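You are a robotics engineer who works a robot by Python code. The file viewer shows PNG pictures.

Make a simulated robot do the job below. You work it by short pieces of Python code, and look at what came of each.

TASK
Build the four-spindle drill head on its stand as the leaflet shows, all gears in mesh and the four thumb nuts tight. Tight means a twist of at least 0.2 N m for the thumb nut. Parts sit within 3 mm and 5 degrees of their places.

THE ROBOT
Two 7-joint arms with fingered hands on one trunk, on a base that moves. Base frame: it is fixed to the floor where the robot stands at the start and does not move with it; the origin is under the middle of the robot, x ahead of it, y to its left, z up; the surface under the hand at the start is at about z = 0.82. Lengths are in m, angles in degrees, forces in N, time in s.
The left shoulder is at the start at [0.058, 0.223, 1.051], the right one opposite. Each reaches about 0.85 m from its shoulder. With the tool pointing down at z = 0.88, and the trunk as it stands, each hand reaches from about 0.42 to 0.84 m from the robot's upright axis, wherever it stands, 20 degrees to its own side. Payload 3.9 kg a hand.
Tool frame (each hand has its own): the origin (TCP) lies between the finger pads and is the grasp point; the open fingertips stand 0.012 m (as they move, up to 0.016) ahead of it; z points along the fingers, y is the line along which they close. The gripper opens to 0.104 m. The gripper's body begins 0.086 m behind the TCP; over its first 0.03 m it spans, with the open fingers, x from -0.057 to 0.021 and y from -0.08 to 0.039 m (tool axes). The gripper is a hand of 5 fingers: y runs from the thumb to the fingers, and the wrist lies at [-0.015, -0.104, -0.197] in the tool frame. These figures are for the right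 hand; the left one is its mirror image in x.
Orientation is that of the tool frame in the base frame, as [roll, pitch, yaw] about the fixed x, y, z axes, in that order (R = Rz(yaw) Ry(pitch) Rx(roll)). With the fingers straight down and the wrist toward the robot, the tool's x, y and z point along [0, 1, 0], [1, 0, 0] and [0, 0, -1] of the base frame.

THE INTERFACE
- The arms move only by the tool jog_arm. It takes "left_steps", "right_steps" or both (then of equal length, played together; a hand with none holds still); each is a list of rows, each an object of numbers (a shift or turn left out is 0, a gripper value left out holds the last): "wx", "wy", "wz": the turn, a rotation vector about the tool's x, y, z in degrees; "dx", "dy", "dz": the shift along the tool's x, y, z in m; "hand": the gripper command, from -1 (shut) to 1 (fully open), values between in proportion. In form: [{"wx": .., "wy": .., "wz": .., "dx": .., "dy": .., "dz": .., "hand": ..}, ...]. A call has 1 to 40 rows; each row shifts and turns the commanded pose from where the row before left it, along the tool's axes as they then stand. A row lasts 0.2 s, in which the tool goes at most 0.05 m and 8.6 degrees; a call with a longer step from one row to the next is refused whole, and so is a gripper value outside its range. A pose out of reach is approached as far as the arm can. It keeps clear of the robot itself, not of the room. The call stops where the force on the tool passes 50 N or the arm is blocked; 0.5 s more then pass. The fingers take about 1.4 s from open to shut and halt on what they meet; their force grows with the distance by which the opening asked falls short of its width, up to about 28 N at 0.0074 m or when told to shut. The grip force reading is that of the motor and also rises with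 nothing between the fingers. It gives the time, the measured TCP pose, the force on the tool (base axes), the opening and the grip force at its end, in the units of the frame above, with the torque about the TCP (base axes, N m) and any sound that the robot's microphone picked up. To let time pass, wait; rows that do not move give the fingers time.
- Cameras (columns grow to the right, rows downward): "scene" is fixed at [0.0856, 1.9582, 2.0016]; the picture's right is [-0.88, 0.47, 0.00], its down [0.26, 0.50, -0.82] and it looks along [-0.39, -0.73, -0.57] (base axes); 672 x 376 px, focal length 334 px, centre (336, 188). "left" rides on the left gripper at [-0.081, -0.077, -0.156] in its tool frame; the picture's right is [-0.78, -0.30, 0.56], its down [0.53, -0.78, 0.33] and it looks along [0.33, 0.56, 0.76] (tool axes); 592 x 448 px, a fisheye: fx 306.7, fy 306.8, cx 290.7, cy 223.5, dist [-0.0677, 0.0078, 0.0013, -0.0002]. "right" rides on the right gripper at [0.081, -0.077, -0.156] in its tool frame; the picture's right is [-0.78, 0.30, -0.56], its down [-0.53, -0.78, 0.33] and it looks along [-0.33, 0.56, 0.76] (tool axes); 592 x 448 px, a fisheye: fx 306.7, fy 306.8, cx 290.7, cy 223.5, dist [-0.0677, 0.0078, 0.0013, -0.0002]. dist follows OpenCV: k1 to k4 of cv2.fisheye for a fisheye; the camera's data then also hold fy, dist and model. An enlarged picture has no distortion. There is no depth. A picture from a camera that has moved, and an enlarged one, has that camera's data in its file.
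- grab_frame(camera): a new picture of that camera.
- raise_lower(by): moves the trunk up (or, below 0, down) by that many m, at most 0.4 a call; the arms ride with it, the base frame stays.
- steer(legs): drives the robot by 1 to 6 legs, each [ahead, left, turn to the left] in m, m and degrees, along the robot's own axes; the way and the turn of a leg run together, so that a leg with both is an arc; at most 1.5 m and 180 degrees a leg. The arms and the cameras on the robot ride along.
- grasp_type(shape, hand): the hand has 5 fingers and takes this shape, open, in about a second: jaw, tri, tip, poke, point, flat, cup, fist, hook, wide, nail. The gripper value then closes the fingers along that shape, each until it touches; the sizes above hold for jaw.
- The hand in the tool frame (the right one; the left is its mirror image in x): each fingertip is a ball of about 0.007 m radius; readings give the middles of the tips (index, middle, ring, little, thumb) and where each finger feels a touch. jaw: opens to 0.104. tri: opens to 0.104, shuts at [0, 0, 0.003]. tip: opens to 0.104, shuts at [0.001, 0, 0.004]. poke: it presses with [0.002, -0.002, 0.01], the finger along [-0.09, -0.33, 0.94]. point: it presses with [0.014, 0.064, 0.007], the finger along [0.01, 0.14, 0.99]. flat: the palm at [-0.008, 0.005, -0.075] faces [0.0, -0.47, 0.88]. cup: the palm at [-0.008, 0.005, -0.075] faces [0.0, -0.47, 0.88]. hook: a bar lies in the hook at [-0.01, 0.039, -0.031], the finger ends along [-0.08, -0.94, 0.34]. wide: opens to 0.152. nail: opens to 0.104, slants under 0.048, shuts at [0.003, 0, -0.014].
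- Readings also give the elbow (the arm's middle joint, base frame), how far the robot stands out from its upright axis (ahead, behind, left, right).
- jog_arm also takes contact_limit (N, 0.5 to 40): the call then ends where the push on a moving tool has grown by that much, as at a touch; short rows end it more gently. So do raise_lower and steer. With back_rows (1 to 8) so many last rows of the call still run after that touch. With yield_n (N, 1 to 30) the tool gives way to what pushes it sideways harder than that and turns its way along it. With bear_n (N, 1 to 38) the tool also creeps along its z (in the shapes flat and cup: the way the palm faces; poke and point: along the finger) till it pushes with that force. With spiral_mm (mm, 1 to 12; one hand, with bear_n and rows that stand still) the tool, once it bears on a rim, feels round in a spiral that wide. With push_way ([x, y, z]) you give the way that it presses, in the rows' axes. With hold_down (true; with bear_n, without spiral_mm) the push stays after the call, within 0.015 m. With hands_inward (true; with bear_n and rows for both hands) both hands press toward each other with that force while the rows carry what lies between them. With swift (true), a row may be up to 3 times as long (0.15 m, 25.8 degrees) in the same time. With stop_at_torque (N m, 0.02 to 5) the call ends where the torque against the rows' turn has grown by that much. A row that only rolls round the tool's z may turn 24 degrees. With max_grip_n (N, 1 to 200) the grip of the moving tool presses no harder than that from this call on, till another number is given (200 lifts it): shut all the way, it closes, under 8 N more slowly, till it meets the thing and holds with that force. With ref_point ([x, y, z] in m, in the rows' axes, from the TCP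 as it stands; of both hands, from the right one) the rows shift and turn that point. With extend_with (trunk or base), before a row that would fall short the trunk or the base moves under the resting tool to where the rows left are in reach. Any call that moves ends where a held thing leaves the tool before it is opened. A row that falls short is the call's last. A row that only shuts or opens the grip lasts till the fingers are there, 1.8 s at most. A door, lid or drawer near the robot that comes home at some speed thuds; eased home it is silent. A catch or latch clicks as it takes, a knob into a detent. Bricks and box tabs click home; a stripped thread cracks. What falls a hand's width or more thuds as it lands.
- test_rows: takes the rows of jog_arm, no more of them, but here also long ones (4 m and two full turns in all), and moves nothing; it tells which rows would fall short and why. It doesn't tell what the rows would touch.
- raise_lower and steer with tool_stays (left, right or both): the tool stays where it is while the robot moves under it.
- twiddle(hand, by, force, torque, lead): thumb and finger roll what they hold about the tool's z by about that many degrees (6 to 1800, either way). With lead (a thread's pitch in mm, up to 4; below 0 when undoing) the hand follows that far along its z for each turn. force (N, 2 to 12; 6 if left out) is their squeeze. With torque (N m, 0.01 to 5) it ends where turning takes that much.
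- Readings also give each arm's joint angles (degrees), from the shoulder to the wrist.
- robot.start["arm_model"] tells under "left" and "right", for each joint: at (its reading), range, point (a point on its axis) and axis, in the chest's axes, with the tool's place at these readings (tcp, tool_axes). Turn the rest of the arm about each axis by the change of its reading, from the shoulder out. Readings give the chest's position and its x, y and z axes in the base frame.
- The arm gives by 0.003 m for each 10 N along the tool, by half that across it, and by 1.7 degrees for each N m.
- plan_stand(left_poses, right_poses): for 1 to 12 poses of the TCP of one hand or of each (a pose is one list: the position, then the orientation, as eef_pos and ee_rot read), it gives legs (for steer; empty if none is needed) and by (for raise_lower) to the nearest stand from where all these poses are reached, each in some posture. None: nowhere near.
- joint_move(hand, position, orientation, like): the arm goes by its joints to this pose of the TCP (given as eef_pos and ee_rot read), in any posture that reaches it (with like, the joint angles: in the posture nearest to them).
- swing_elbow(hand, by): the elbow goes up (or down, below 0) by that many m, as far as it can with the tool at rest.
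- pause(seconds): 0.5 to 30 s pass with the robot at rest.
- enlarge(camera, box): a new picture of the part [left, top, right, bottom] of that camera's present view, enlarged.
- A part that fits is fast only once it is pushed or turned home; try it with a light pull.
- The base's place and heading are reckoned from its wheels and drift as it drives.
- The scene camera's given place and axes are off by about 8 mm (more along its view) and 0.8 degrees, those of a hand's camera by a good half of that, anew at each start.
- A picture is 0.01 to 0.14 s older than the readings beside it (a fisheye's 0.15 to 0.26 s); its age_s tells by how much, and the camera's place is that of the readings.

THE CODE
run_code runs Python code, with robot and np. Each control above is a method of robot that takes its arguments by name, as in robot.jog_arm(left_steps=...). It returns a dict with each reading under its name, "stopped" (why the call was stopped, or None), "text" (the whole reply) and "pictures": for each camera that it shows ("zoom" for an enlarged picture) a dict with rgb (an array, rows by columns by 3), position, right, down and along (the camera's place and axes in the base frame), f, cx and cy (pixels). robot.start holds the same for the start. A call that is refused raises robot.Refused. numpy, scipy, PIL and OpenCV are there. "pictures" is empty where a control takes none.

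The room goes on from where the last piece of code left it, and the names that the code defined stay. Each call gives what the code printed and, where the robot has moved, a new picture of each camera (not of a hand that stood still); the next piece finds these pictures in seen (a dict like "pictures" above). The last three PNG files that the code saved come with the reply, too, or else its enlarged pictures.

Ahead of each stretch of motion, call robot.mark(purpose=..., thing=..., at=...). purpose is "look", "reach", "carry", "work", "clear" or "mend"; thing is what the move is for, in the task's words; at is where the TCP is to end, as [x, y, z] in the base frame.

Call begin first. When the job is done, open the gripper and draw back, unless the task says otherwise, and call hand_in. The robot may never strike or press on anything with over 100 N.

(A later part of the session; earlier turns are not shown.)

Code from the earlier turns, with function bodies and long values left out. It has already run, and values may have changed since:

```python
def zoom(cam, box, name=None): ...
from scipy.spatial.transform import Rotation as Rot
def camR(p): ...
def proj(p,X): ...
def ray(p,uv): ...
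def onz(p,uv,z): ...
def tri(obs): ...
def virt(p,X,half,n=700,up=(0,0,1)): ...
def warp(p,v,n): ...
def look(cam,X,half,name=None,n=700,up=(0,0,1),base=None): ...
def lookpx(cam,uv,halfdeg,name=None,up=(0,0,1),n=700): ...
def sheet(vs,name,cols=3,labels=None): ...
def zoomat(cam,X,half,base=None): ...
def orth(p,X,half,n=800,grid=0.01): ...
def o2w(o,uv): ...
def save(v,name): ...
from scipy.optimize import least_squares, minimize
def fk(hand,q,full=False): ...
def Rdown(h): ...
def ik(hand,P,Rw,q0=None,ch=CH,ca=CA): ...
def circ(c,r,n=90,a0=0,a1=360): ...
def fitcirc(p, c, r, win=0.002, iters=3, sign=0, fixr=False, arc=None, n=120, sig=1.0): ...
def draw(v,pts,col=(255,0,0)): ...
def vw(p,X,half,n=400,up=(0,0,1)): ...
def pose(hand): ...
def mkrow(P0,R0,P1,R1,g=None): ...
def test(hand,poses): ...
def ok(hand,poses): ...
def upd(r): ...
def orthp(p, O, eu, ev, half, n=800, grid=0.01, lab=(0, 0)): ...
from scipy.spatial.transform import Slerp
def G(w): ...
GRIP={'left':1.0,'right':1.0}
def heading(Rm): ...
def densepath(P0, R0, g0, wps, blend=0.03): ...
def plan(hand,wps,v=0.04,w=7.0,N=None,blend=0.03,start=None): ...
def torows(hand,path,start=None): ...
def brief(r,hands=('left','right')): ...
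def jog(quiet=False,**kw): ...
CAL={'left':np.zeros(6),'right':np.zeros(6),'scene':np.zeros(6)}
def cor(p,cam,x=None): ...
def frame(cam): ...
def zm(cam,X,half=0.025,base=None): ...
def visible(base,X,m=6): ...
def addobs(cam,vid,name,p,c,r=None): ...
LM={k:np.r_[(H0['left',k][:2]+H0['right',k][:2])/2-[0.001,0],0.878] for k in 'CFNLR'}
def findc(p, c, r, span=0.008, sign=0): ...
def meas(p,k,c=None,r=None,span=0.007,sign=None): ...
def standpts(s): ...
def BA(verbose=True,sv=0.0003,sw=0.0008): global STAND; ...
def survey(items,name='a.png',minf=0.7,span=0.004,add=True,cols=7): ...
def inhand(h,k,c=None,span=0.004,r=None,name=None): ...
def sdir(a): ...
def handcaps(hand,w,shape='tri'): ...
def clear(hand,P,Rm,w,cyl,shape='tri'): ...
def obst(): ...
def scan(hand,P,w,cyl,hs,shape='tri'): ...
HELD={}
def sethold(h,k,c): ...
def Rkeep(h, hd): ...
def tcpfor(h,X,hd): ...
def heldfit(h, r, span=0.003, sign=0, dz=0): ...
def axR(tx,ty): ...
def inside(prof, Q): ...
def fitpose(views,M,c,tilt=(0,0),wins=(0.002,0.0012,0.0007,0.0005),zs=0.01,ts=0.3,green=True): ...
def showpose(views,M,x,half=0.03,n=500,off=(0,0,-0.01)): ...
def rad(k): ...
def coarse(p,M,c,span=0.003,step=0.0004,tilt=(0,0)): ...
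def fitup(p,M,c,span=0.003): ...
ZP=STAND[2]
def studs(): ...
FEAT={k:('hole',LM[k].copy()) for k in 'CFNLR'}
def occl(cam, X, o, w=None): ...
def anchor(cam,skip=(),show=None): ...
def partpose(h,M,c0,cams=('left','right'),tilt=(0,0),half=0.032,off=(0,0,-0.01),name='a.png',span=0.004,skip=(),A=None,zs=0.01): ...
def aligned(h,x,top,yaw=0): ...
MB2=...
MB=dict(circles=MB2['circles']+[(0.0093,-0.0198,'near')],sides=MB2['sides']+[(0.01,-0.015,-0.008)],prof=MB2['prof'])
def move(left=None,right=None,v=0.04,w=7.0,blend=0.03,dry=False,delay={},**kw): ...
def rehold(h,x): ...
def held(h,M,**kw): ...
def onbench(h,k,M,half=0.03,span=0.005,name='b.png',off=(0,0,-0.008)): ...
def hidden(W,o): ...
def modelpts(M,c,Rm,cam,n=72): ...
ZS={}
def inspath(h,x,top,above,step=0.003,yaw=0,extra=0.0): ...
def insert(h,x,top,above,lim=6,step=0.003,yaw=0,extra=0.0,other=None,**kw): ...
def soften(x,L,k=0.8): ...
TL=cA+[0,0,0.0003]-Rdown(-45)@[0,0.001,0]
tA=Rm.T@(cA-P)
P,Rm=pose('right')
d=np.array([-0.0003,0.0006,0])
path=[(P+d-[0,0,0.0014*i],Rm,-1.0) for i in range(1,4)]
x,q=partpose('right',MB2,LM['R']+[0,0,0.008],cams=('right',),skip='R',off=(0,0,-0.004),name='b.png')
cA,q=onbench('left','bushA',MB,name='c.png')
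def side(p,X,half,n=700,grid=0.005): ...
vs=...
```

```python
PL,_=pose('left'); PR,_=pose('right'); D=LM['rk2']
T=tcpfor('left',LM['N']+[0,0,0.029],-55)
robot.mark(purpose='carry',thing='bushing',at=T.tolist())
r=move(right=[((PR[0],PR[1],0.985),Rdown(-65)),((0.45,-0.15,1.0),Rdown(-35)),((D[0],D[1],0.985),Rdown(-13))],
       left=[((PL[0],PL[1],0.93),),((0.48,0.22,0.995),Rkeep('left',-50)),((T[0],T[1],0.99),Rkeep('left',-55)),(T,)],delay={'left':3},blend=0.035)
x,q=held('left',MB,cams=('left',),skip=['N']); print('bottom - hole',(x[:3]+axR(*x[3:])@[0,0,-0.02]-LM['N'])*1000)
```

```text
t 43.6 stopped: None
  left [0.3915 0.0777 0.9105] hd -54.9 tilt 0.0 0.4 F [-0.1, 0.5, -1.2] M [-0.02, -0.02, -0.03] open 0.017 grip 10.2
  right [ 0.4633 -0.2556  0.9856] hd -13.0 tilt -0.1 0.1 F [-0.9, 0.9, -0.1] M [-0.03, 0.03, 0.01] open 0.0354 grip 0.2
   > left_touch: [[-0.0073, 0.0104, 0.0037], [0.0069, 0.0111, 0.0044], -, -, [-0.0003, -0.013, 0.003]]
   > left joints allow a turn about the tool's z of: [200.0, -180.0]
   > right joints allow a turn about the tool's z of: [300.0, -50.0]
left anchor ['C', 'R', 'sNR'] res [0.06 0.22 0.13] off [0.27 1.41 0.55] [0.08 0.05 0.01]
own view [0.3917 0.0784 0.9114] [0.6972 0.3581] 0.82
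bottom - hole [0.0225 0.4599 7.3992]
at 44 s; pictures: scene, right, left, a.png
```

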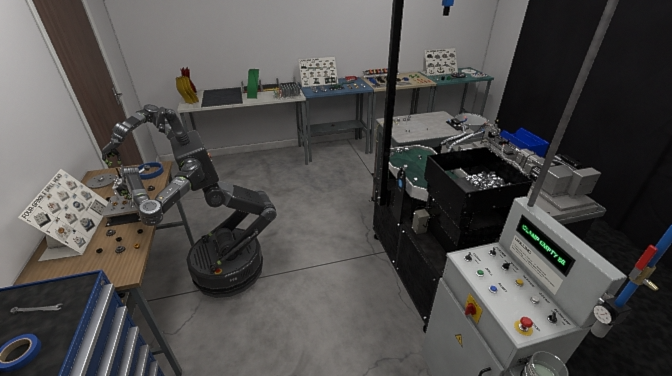

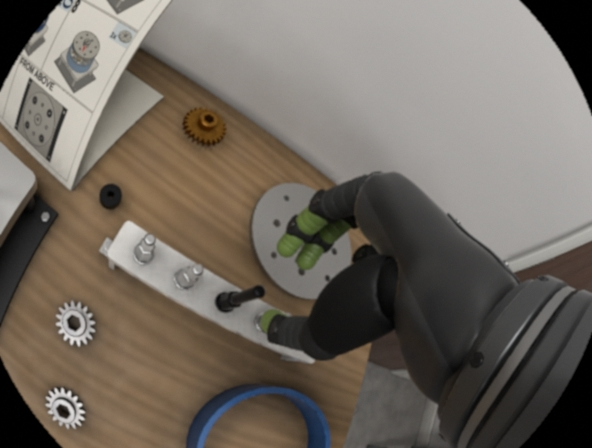

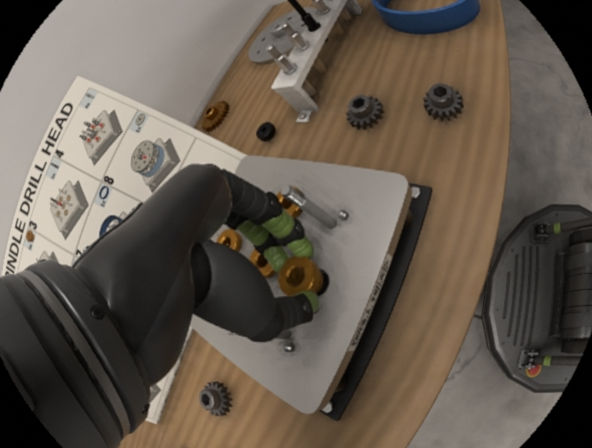

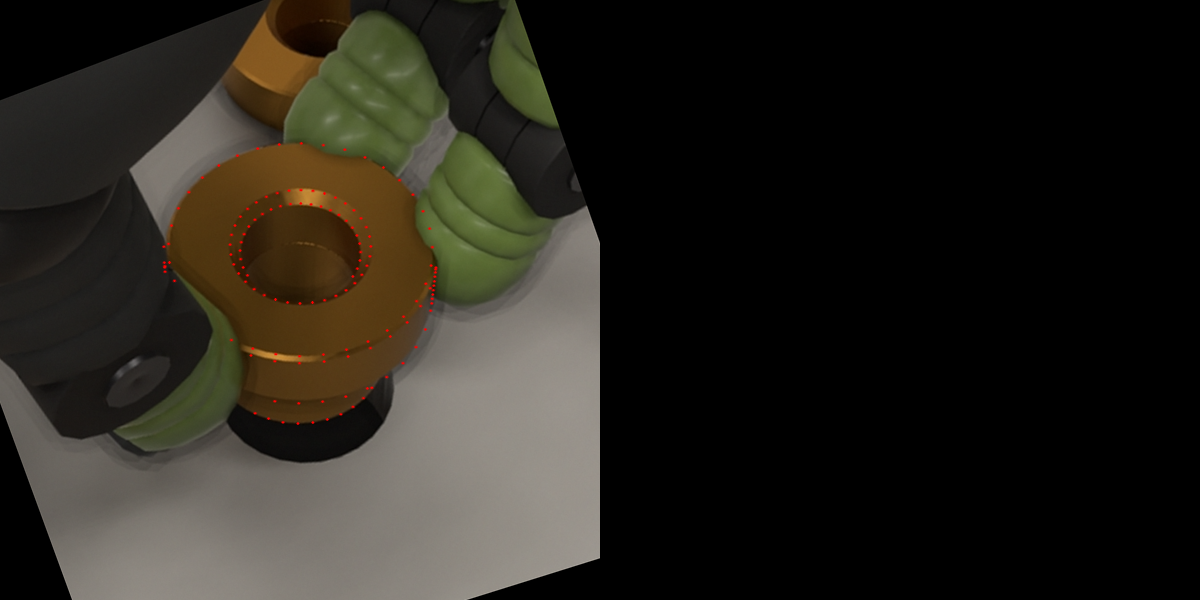

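```python
robot.mark(purpose='carry',thing='bushing',at=(LM['N']+[0,0,0.013]).tolist())
r=insert('left',soften(x,0.02,0.5),LM['N']+[0,0,0.014],0.008,lim=10)
x,q=held('left',MB2,cams=('left',),skip=['N']); print((x[:3]-LM['N'])*1000)
if not r['stopped'] and x[2]-ZP<0.0155:
    robot.mark(purpose='clear',thing='bushing',at=(pose('left')[0]).tolist())
    r=jog(left_steps=[dict(hand=G(0.034))])
    x,q=partpose('left',MB2,LM['N']+[0,0,0.008],cams=('left',),skip='N',off=(0,0,-0.004),name='b.png'); print('seated?',(x[:3]-LM['N'])*1000)
```

```text
t 45.1 stopped: None
  left [0.3917 0.078  0.9026] hd -54.9 tilt -0.6 0.4 F [-0.4, -1.0, 4.7] M [0.03, 0.03, 0.01] open 0.0178 grip 14.6
   > left_touch: [[-0.0069, 0.0114, 0.0038], [0.0068, 0.0103, 0.0036], -, -, [-0.0004, -0.014, 0.0034]]
   > left joints allow a turn about the tool's z of: [200.0, -180.0]
  left to go mm [0.2821 0.6439 5.4939]
left anchor ['C', 'R', 'sNR'] res [0.01 0.15 0.12] off [-0.37  2.2   0.15] [ 0.09  0.09 -0.  ]
own view [0.3912 0.078  0.9033] [ 4.2172 -3.5282] 0.72
[-0.2955 -0.1858 19.2746]
at 45 s; pictures: scene, left, a.png
```

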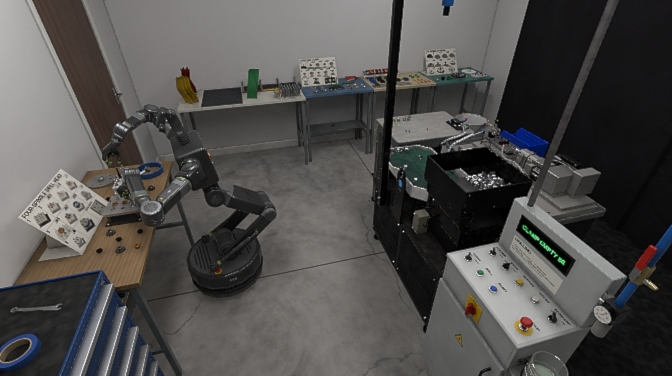

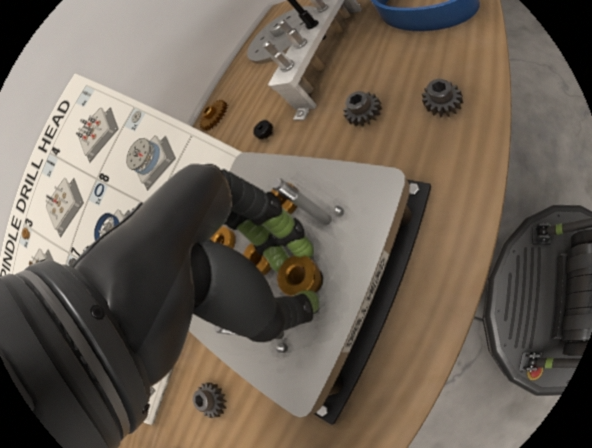

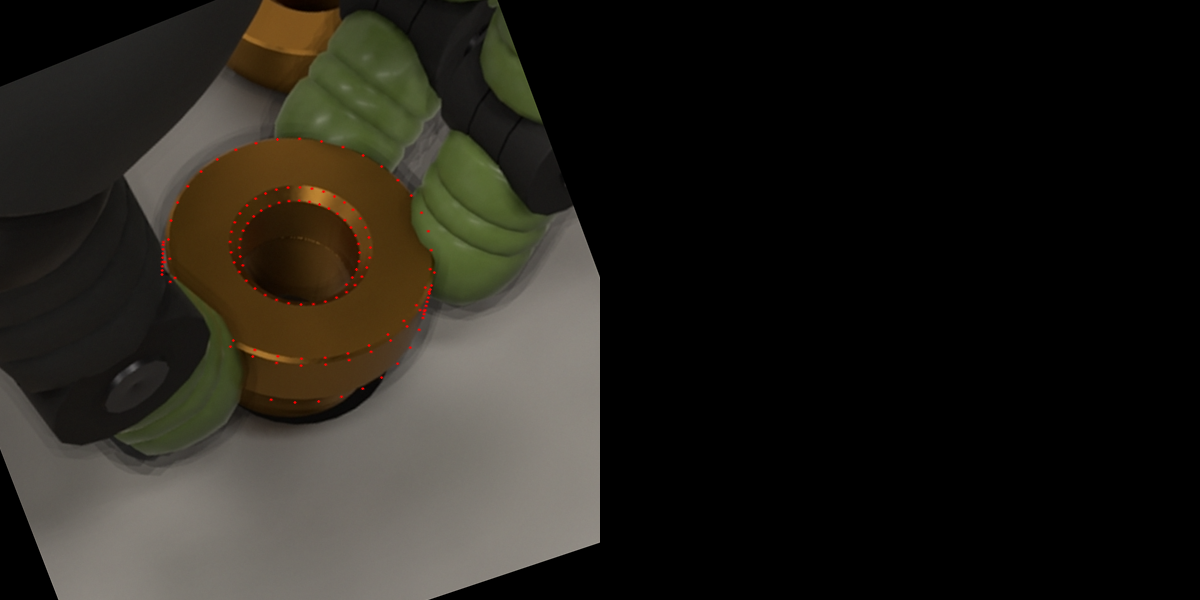

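```python
x,q=held('left',MB,cams=('left',),skip=['N']); print('bottom - hole',(x[:3]+axR(*x[3:])@[0,0,-0.02]-LM['N'])*1000)
P,Rm=pose('left'); d=np.array([-0.0008,-0.0015,0])
path=[(P+[0,0,0.005]+d*0.3,Rm,-1.0),(P+[0,0,0.0055]+d,Rm,-1.0)]+[(P+d+[0,0,0.0055-0.002*i],Rm,-1.0) for i in range(1,4)]
robot.mark(purpose='mend',thing='bushing',at=(LM['N']+[0,0,0.013]).tolist())
r=jog(left_steps=torows('left',path),contact_limit=10)
x,q=held('left',MB2,cams=('left',),skip=['N']); print((x[:3]-LM['N'])*1000)
```

```text
left anchor ['C', 'R', 'sNR'] res [0.01 0.16 0.12] off [-0.36  2.2   0.17] [0.09 0.09 0.  ]
own view [0.3903 0.0782 0.9046] [ 4.8182 -2.4244] 0.73
bottom - hole [-0.4052  1.6588  0.6651]
t 46.4 stopped: None
  left [0.3907 0.0776 0.8984] hd -55.1 tilt -0.5 0.2 F [0.9, 0.8, 0.1] M [-0.01, 0.01, -0.01] open 0.017 grip 11.4
   > left_touch: [[-0.0076, 0.0111, 0.0042], [0.0067, 0.0118, 0.0035], -, -, [-0.0002, -0.0142, 0.0029]]
   > left joints allow a turn about the tool's z of: [200.0, -130.0]
left anchor ['C', 'sNR'] res [0.1  0.07] off [-0.17  2.19 -1.37] [0.11 0.03 0.  ]
own view [0.3923 0.0773 0.8987] [ 1.1673 -3.0531] 0.72
[ 0.7472 -0.9524 14.7042]
at 46 s; pictures: scene, a.png
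```

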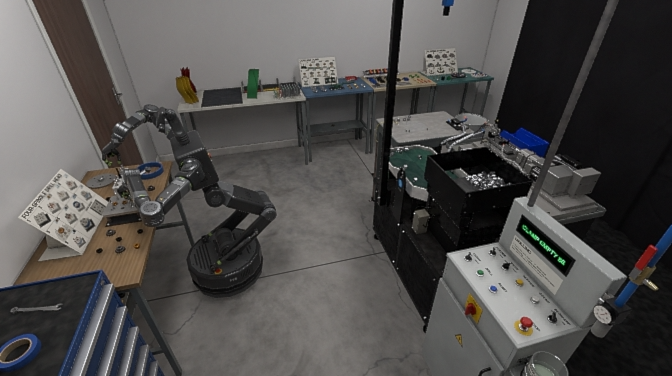

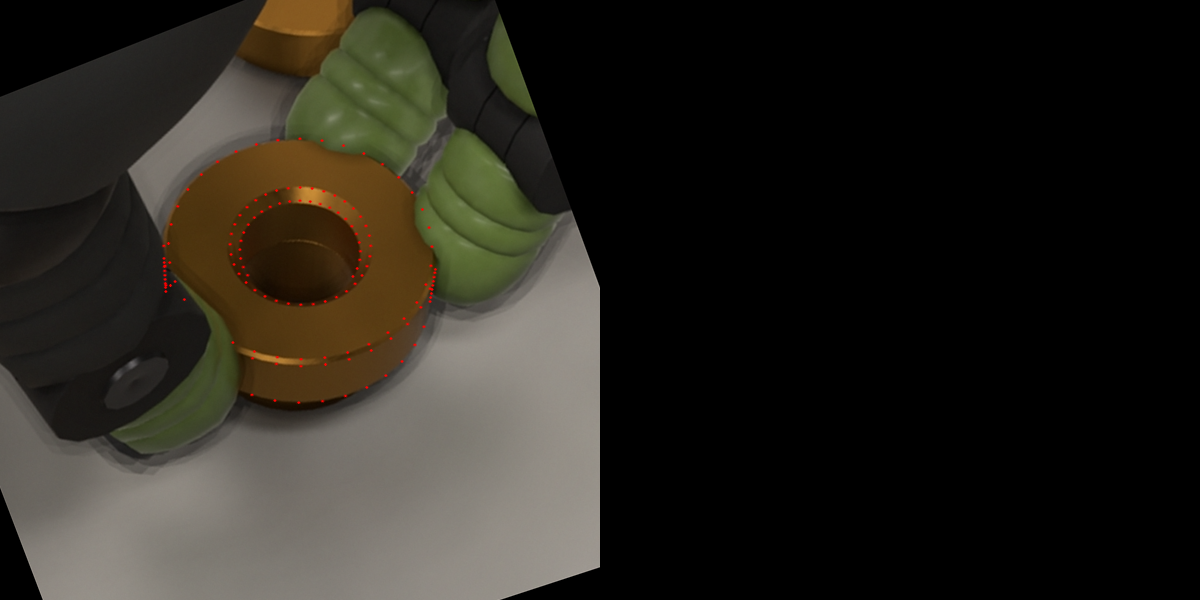

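```python
robot.mark(purpose='clear',thing='bushing',at=(pose('left')[0]).tolist())
r=jog(left_steps=[dict(dz=0.001),dict(hand=G(0.034))])
x,q=partpose('left',MB2,LM['N']+[0,0,0.008],cams=('left',),skip='N',off=(0,0,-0.004),name='a.png'); print('seated?',(x[:3]-LM['N'])*1000)
assert abs(x[2]-ZP-0.008)<0.002
FEAT['N']=(MB2,LM['N']+[0,0,0.008])
PL,_=pose('left'); A=LM['bushC']
robot.mark(purpose='reach',thing='bushing',at=A.tolist())
r=move(left=[((PL[0],PL[1],0.985),Rdown(-55)),((0.41,0.25,0.98),Rdown(-20)),((A[0],A[1],0.93),Rdown(20),G(0.042)),((A[0],A[1],0.87),)],blend=0.035)
cC,q=onbench('left','bushC',MB); print(r['left_joint angles'],r['left_elbow'])
```

```text
t 48.3 stopped: None
  left [0.3897 0.0765 0.8975] hd -54.9 tilt -0.6 0.3 F [0.0, 0.3, 1.0] M [0.01, -0.05, 0.03] open 0.032 grip 0.1
   > left joints allow a turn about the tool's z of: [200.0, -130.0]
left anchor ['C', 'sNR'] res [0.06 0.04] off [-0.43  1.13 -0.51] [ 0.06  0.05 -0.01]
own view [0.3918 0.0782 0.8916] [-0.0675 -0.1884] 0.78
seated? [ 0.2576 -0.053   7.5337]
t 52.8 stopped: None
  left [0.4089 0.4132 0.8705] hd 20.0 tilt -0.1 0.0 F [0.0, 0.0, 0.2] M [0.04, -0.01, 0.01] open 0.0388 grip 0.0
   > left joints allow a turn about the tool's z of: [220.0, -110.0]
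bushC [0.4074 0.411  0.8398] moved mm [ 0.779  -0.7352  0.    ] q 0.71
[81.2, 95.4, -70.1, 130.5, 60.8, -70.3, 60.9] [0.0465, 0.5488, 1.0646]
at 53 s; pictures: scene, left, a.png, b.png
```

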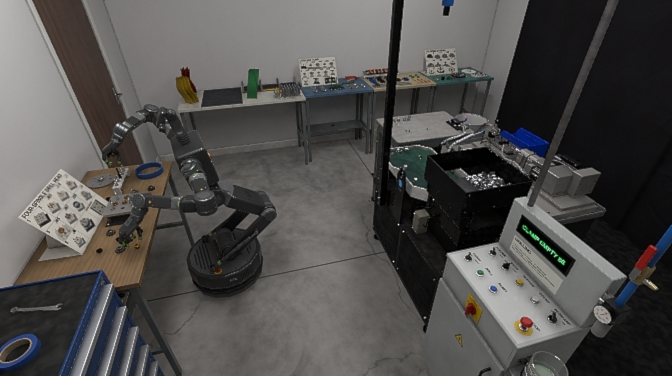

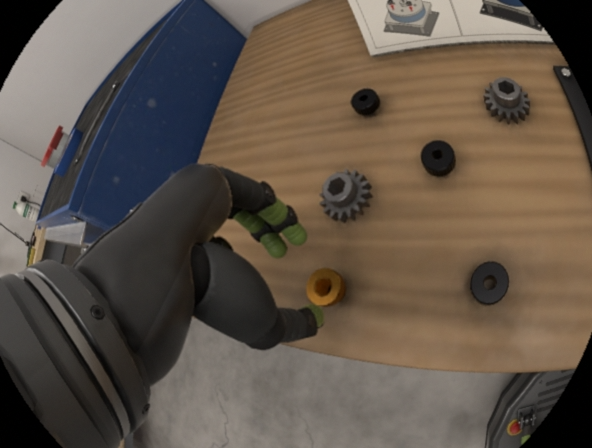

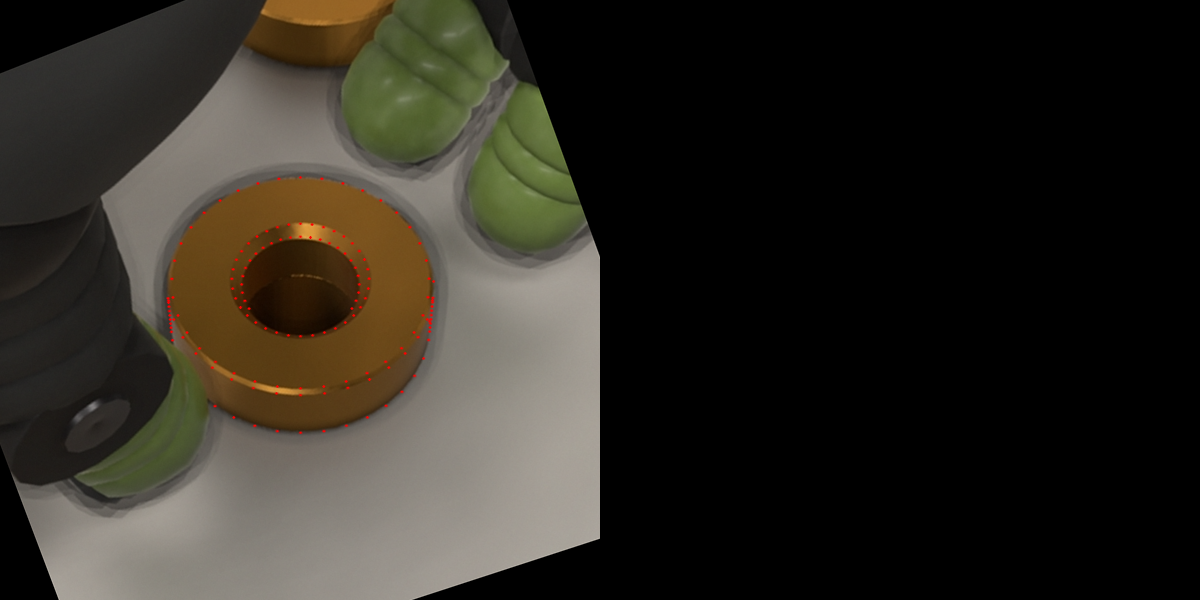

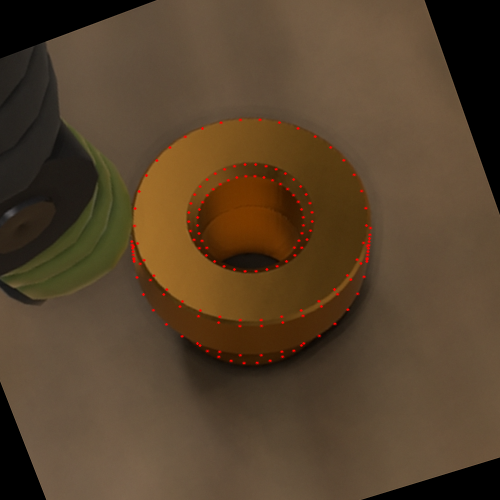

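```python
def grab(h,T,Rt,gn,via=0.012,v=0.02,other=None):
    rows={h+'_steps':torows(h,plan(h,[(T+[0,0,via],Rt),(T,)],v=v,blend=0.01)[0])+[dict(dx=0.0),dict(hand=-1.0)]}
    if other:
        o='right' if h=='left' else 'left'; n=len(rows[h+'_steps']); rows[o+'_steps']=torows(o,plan(o,other,N=n-1)[0])+[dict(dx=0.0)]
    return jog(**rows,max_grip_n=gn)
LM['bushC']=cC
TL=cC+[0,0,0.0003]-Rdown(20)@[0,0.0005,0]
robot.mark(purpose='reach',thing='bushing',at=TL.tolist())
r=grab('left',TL,Rdown(20),15)
cC,q=onbench('left','bushC',MB,name='c.png'); sethold('left','bushC',cC); print(HELD['left']['t'])
assert r['left_opening']>0.012
PL,_=pose('left'); T=tcpfor('left',LM['L']+[0,0,0.028],41)
robot.mark(purpose='carry',thing='bushing',at=T.tolist())
r=move(left=[((PL[0],PL[1],0.92),),((0.435,0.27,0.995),Rkeep('left',32)),((T[0],T[1],0.99),Rkeep('left',41)),(T,)],blend=0.035)
def anchor(cam,skip=(),show=None,qmin=0.58):
    b=frame(cam); obs=[]; tiles=[]; lb=[]
    for k,(M,X) in FEAT.items():
        if k in skip or not visible(b,X,14): continue
        rr=0.01015 if M=='hole' else max(e[0] for e in M['circles'])
        if hidden(circ(X,rr,24),b['position']).mean()>0.35: continue
        if M=='hole':
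            p=zm(cam,X,0.018,b); c=findc(p,X,0.01015,0.003,1); c,r,e,f=fitcirc(p,c,0.01015,win=0.0008,sign=1,fixr=True); good=f>0.45; sg=0.00007 if f>0.8 else 0.00015
            if show: v=vw(p,c,0.016,200); draw(v,circ(c,r,30)); tiles.append(v)
        else:
            hf=rr+0.008; p=zm(cam,X,hf,b); c,f=fitup(p,M,X); good=f>qmin; sg=0.00012 if rr<0.006 else 0.0002
            if show: tiles+=showpose([p],M,np.r_[c,0,0],hf,200,(0,0,-0.002))
        lb.append('%s %.2f'%(k,f))
        if good: d=camR(p)@(c-p['position']); obs.append((k,X,d/np.linalg.norm(d),sg))
    if show and tiles: sheet(tiles,show,7,lb)
    def res(x):
        q=cor(b,cam,CAL[cam]+x); Rc=camR(q); out=[]
        for k,X,d,sg in obs:
            v=Rc@(X-q['position']); out.append((v-d*np.linalg.norm(v))/sg)
        return out
    if not obs: print(cam,'no anchors'); return CAL[cam].copy()
    x=np.zeros(6)
    for it in range(5):
        s=least_squares(lambda x:np.r_[np.concatenate(res(x)),x[:3]/0.001,x[3:]/0.0012],x,x_scale=0.001,loss='soft_l1',f_scale=1.5); x=s.x
        e=np.array([np.linalg.norm(r)*o[3] for r,o in zip(res(x),obs)])
        if e.max()>0.0006 and len(obs)>2 and it<4: obs.pop(e.argmax())
        else: break
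    print(cam,'anchor',[o[0] for o in obs],'res',np.round(e*1000,2),'off',np.round(x[:3]*1000,2),np.round(np.degrees(x[3:]),2))
    return CAL[cam]+x
A={'left':anchor('left',show='b.png')}
x,q=held('left',MB,cams=('left',),A=A); print('bottom - hole',(x[:3]+axR(*x[3:])@[0,0,-0.02]-LM['L'])*1000)
```

```text
t 55.5 stopped: None
  left [0.4058 0.4101 0.84  ] hd 20.0 tilt -0.1 0.0 F [0.3, 0.8, -0.4] M [0.02, -0.01, 0.03] open 0.0174 grip 15.0
   > left_mean force: [0.02, -0.06, 0.2]
   > left_touch: [[-0.0059, 0.0105, 0.0046], [0.0082, 0.0121, 0.0038], -, -, [0.0007, -0.0135, 0.0031]]
   > right_mean force: [-0.1, 0.07, -0.12]
   > left joints allow a turn about the tool's z of: [220.0, -110.0]
bushC [0.4051 0.4128 0.8398] moved mm [-2.2702  1.831   0.    ] q 0.84
[0.0028 0.0003 0.0002]
t 59.5 stopped: None
  left [0.4523 0.1124 0.9121] hd 40.8 tilt 0.3 0.5 F [1.3, 0.4, -0.9] M [-0.02, -0.01, -0.01] open 0.0172 grip 15.6
   > left_touch: [[-0.0057, 0.009, 0.0043], [0.0099, 0.0132, 0.0044], -, -, [0.0018, -0.014, 0.0026]]
   > left joints allow a turn about the tool's z of: [280.0, -80.0]
left anchor ['C', 'F', 'N', 'L', 'R', 'sFL', 'sNR', 'sFR'] res [0.46 0.32 0.2  0.19 0.42 0.06 0.02 0.04] off [ 0.9  -0.29 -1.57] [0.01 0.01 0.  ]
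own view [0.4498 0.1142 0.9127] [-1.409  -0.0176] 0.81
bottom - hole [-1.5764 -2.1526  8.637 ]
at 59 s; pictures: scene, left, c.png, b.png, a.png
```

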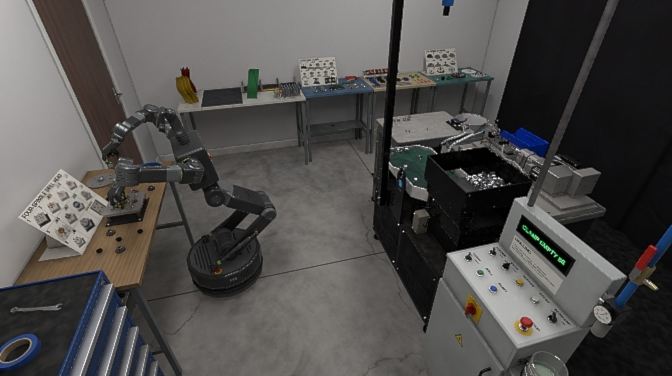

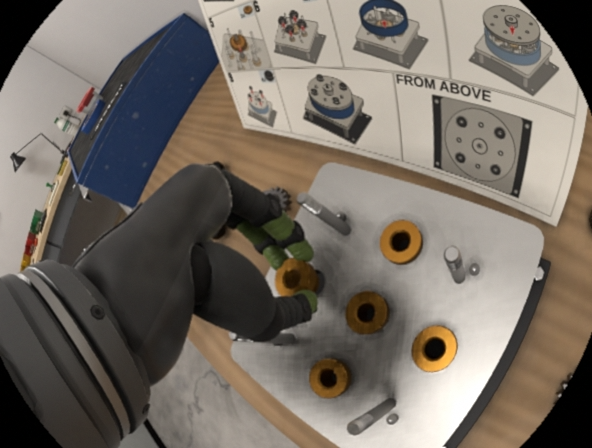

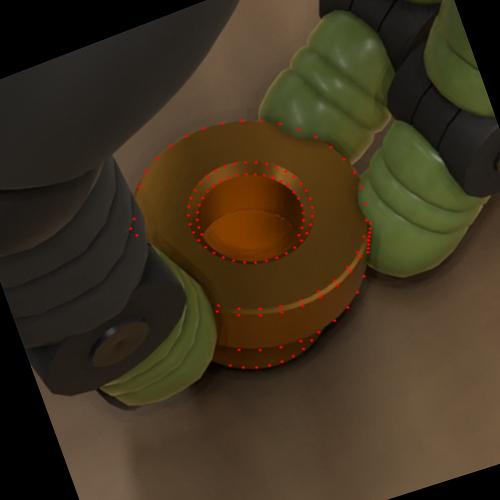

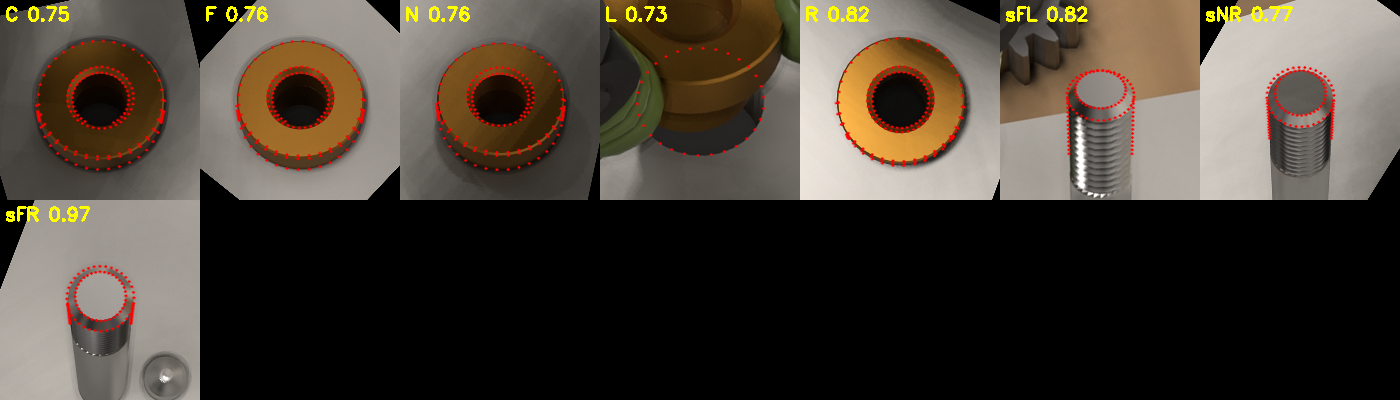

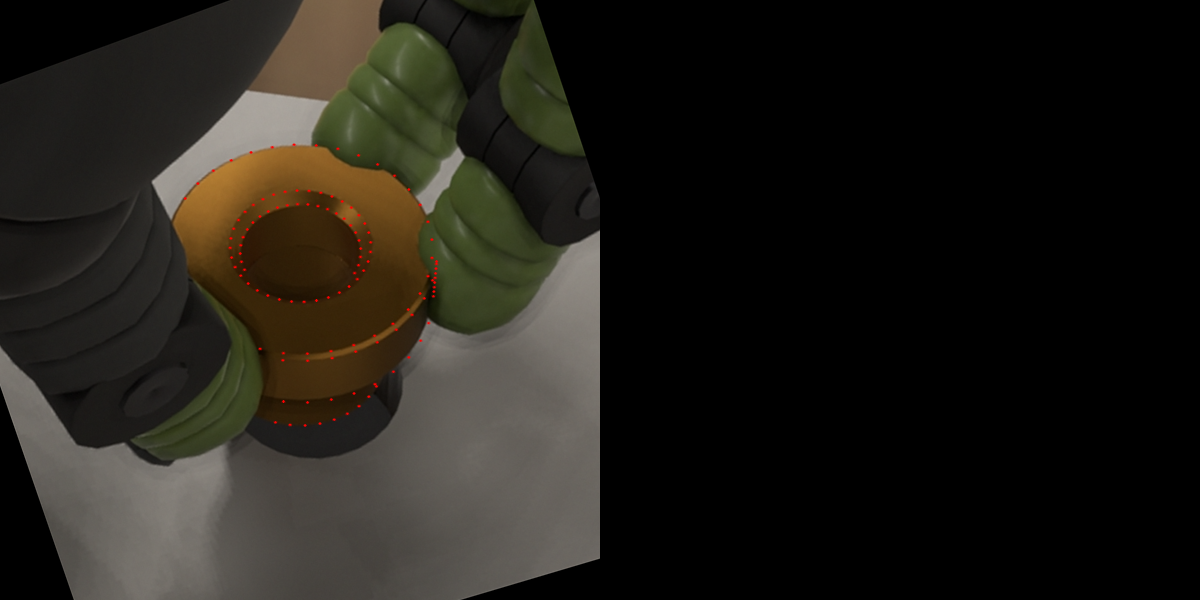

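```python
def approach(h,x,top,yaw=0,n=None,**kw):
    Pt,Rt=aligned(h,x,top,yaw); P,Rm=pose(h)
    n=n or int(max(2,np.ceil(np.linalg.norm(Pt-P)/0.006),np.ceil(np.degrees(Rot.from_matrix(Rm.T@Rt).magnitude())/4)))
    sl=Slerp([0,1],Rot.from_matrix([Rm,Rt])); path=[]
    for s in np.arange(1,n+1)/n:
        e=1-(1-s)**2; path.append((np.r_[(P+(Pt-P)*e)[:2],(P+(Pt-P)*s)[2]],sl(e).as_matrix(),GRIP[h]))
    r=jog(**{h+'_steps':torows(h,path)},quiet=True,**kw); print('approach: err mm',(pose(h)[0]-Pt)*1000,r['stopped'],r[h+'_force']); return r
robot.mark(purpose='carry',thing='bushing',at=(LM['L']+[0,0,0.013]).tolist())
approach('left',soften(x,0.02,0.7),LM['L']+[0,0,0.0235])
x,q=held('left',MB,cams=('left',)); e=x[:3]+axR(*x[3:])@[0,0,-0.02]-LM['L']; print('bottom - hole',e*1000)
r=insert('left',soften(x,0.02,0.0),LM['L']+[0,0,0.0135],max(0.0075,x[2]-ZP-0.0135-0.001),lim=10)
x,q=held('left',MB2,cams=('left',),skip=['L']); print((x[:3]-LM['L'])*1000)
```

```text
approach: err mm [ 0.8194  1.4817 -1.6372] None [-0.1, 0.5, -1.5]
left anchor ['C', 'F', 'N', 'L', 'R', 'sFL', 'sFR'] res [0.41 0.32 0.23 0.19 0.37 0.05 0.06] off [ 0.8  -0.41 -1.62] [0.01 0.01 0.01]
own view [0.4531 0.1172 0.9079] [-0.7158 -0.4146] 0.8
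bottom - hole [1.8322 1.0924 3.9214]
t 61.7 stopped: None
  left [0.4537 0.1135 0.8957] hd 40.7 tilt -0.4 0.7 F [1.6, -2.3, 0.4] M [-0.01, 0.0, 0.0] open 0.0172 grip 15.2
   > left_touch: [[-0.0067, 0.0098, 0.0044], [0.009, 0.0121, 0.0035], -, -, [0.0019, -0.0139, 0.0032]]
   > left joints allow a turn about the tool's z of: [280.0, -80.0]
  left to go mm [ 0.8322 -1.1076  0.8214]
left anchor ['C', 'F', 'N', 'R', 'sFL', 'sFR'] res [0.36 0.36 0.07 0.29 0.08 0.06] off [ 0.2  -1.53 -2.58] [ 0.01 -0.   -0.01]
own view [0.4511 0.1145 0.9012] [-3.2384 -0.6287] 0.84
[-0.2675 -1.347  17.1305]
at 62 s; pictures: scene, left, a.png
```

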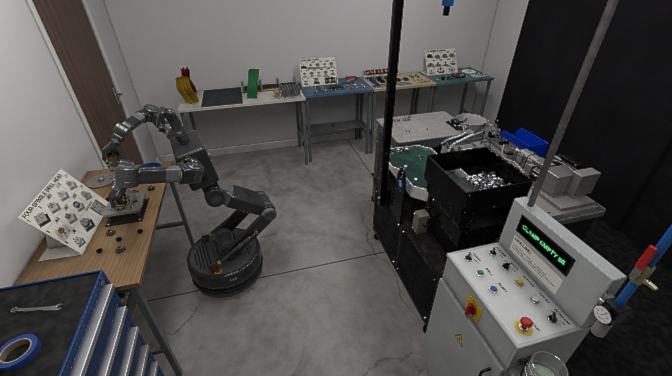

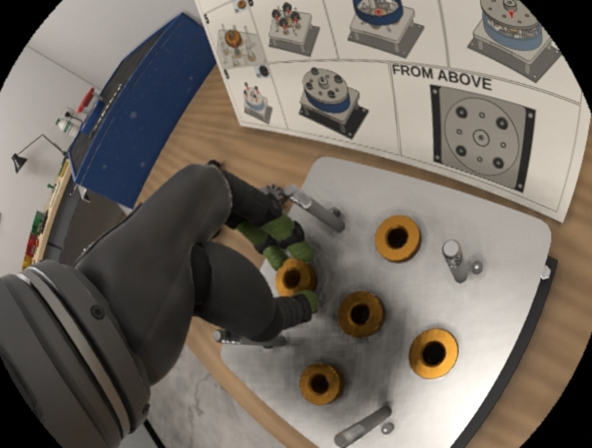

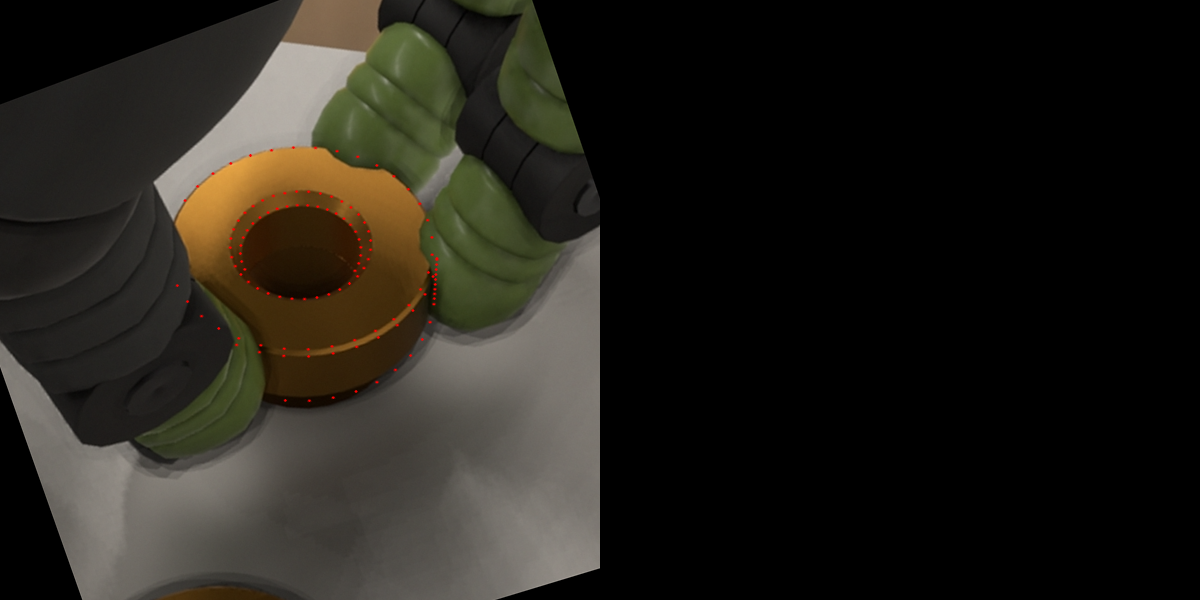

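```python
CMD={}; LOG=[]
_jog0=jog
def jog(quiet=False,**kw):
    hs=[h for h in ('left','right') if h+'_steps' in kw]
    for h in hs:
        if h not in CMD: CMD[h]=pose(h)
    r=_jog0(quiet=quiet,**kw)
    for h in hs:
        P,Rm=CMD[h]
        for row in kw[h+'_steps']:
            P=P+Rm@[row.get('dx',0),row.get('dy',0),row.get('dz',0)]; Rm=Rm@Rot.from_rotvec([row.get('wx',0),row.get('wy',0),row.get('wz',0)],degrees=True).as_matrix()
        CMD[h]=(P,Rm)
        if r['stopped'] or 'bear_n' in kw or 'yield_n' in kw: CMD[h]=pose(h)
        e=(pose(h)[0]-CMD[h][0])*1000; er=Rot.from_matrix(pose(h)[1]@CMD[h][1].T).as_rotvec(degrees=True)
        LOG.append((h,r['clock'],e,er)); print('   ',h,'meas-cmd mm',np.round(e,1),'deg',np.round(er,1))
    return r
P,Rm=pose('left')
robot.mark(purpose='clear',thing='bushing',at=P.tolist())
r=jog(left_steps=torows('left',[(P+[0.0004,-0.0008,-0.001],Rm,-1.0)])+[dict(dx=0.0),dict(hand=G(0.034))])
x,q=partpose('left',MB2,LM['L']+[0,0,0.008],cams=('left',),skip='L',off=(0,0,-0.004),name='a.png'); print('seated?',(x[:3]-LM['L'])*1000)
```

```text
t 63.6 stopped: None
  left [0.4549 0.1131 0.8971] hd 40.7 tilt -0.4 0.7 F [0.3, -0.1, 1.5] M [0.0, 0.09, 0.01] open 0.038 grip 13.3
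   > left_mean force: [-0.3, 0.07, 1.69]
   > left_touch: [-, -, -, -, [-0.004, -0.0305, 0.0114]]
   > right_mean force: [0.17, 0.06, 0.05]
   > left joints allow a turn about the tool's z of: [280.0, -80.0]
    left meas-cmd mm [0.8 0.4 2.4] deg [0. 0. 0.]
left anchor ['C', 'F', 'N', 'R', 'sFL', 'sFR'] res [0.42 0.23 0.23 0.36 0.13 0.04] off [ 1.21 -0.3  -1.66] [ 0.01 -0.01  0.06]
own view [0.4515 0.115  0.8936] [-0.743  -0.1307] 0.8
seated? [ 0.0784 -0.8362  9.5248]
at 64 s; pictures: scene, left, a.png
```

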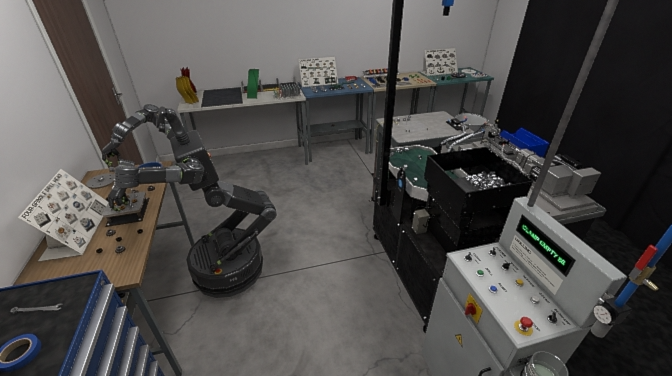

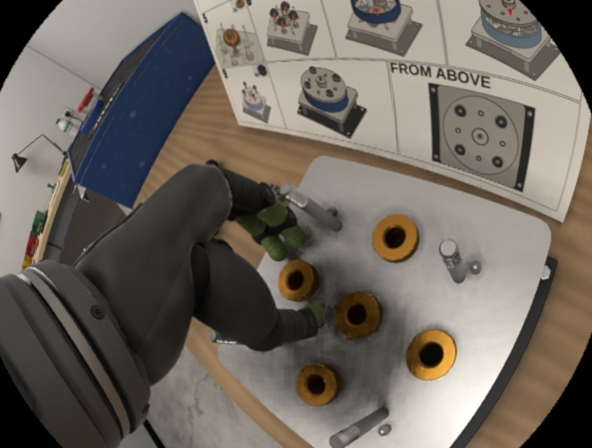

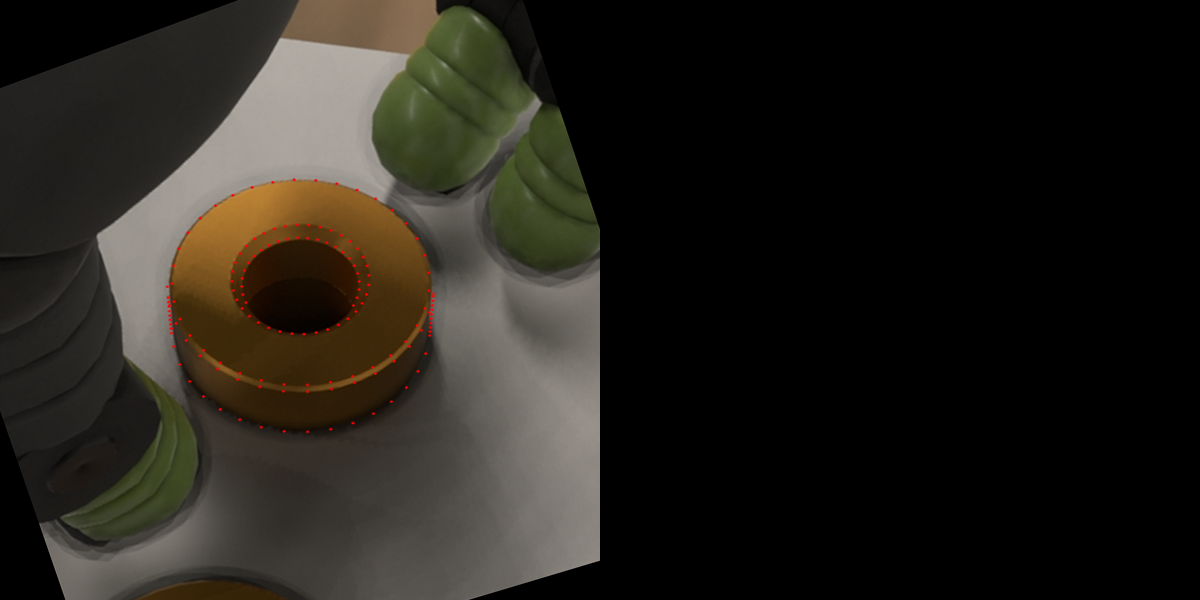

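```python
FEAT['L']=(MB2,LM['L']+[0,0,0.008])
PL,_=pose('left')
robot.mark(purpose='clear',thing='bushing',at=[0.52,0.26,0.96])
r=move(left=[((PL[0],PL[1],0.98),Rdown(41)),((0.49,0.21,0.985),Rdown(-10)),((0.52,0.26,0.96),Rdown(-55),G(0.038))],blend=0.03)
robot.mark(purpose='reach',thing='drive shaft',at=[0.464,-0.257,0.94])
r=upd(robot.grasp_type(shape='tip',hand='right')); GRIP['right']=1.0; brief(r,['right']); print(r['right_fingertips'])
vs=[]
for i in (0,1,2):
    p=zm('right',LM['rk%d'%i]+[0,0,0.01*(i==2)],0.04); ZS['right2','rk%d'%i]=p; vs.append(vw(p,LM['rk%d'%i]+[0,0,0.01*(i==2)],0.035,600))
sheet(vs,'a.png',3)
a=anchor('left',show='b.png')
```

```text
t 64.3 stopped: stopped in row 2 (left hand): the held thing left the tool; the commanded pose is now the measured one
  left [0.4561 0.1129 0.8956] hd 40.8 tilt -0.3 0.7 F [0.6, -0.6, 1.4] M [-0.02, 0.0, 0.0] open 0.0343 grip 0.0
   > left_touch: [-, -, -, -, [-0.0021, -0.0295, 0.0122]]
   > left joints allow a turn about the tool's z of: [280.0, -80.0]
   > stopped in row 2 (left hand): the held thing left the tool; the commanded pose is now the measured one
    left meas-cmd mm [0. 0. 0.] deg [0. 0. 0.]
t 65.2 stopped: None
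  right [ 0.4634 -0.2579  0.9847] hd -13.0 tilt -0.1 0.2 F [-0.9, 0.6, -0.4] M [-0.01, 0.0, 0.02] open 0.0969 grip 0.1
   > left_touch: [-, -, -, -, [-0.0044, -0.0288, 0.0111]]
[[0.0016, 0.0582, 0.0024], [-0.0088, -0.0043, -0.0431], [-0.0253, -0.0072, -0.0544], [-0.0362, -0.0073, -0.0624], [-0.0004, -0.0591, 0.0019]]
left anchor ['C', 'F', 'N', 'L', 'R', 'sFL', 'sFR'] res [0.29 0.22 0.19 0.33 0.33 0.1  0.06] off [ 1.28 -0.14 -1.81] [ 0.02 -0.    0.05]
at 67 s; pictures: scene, right, left, a.png, b.png
```

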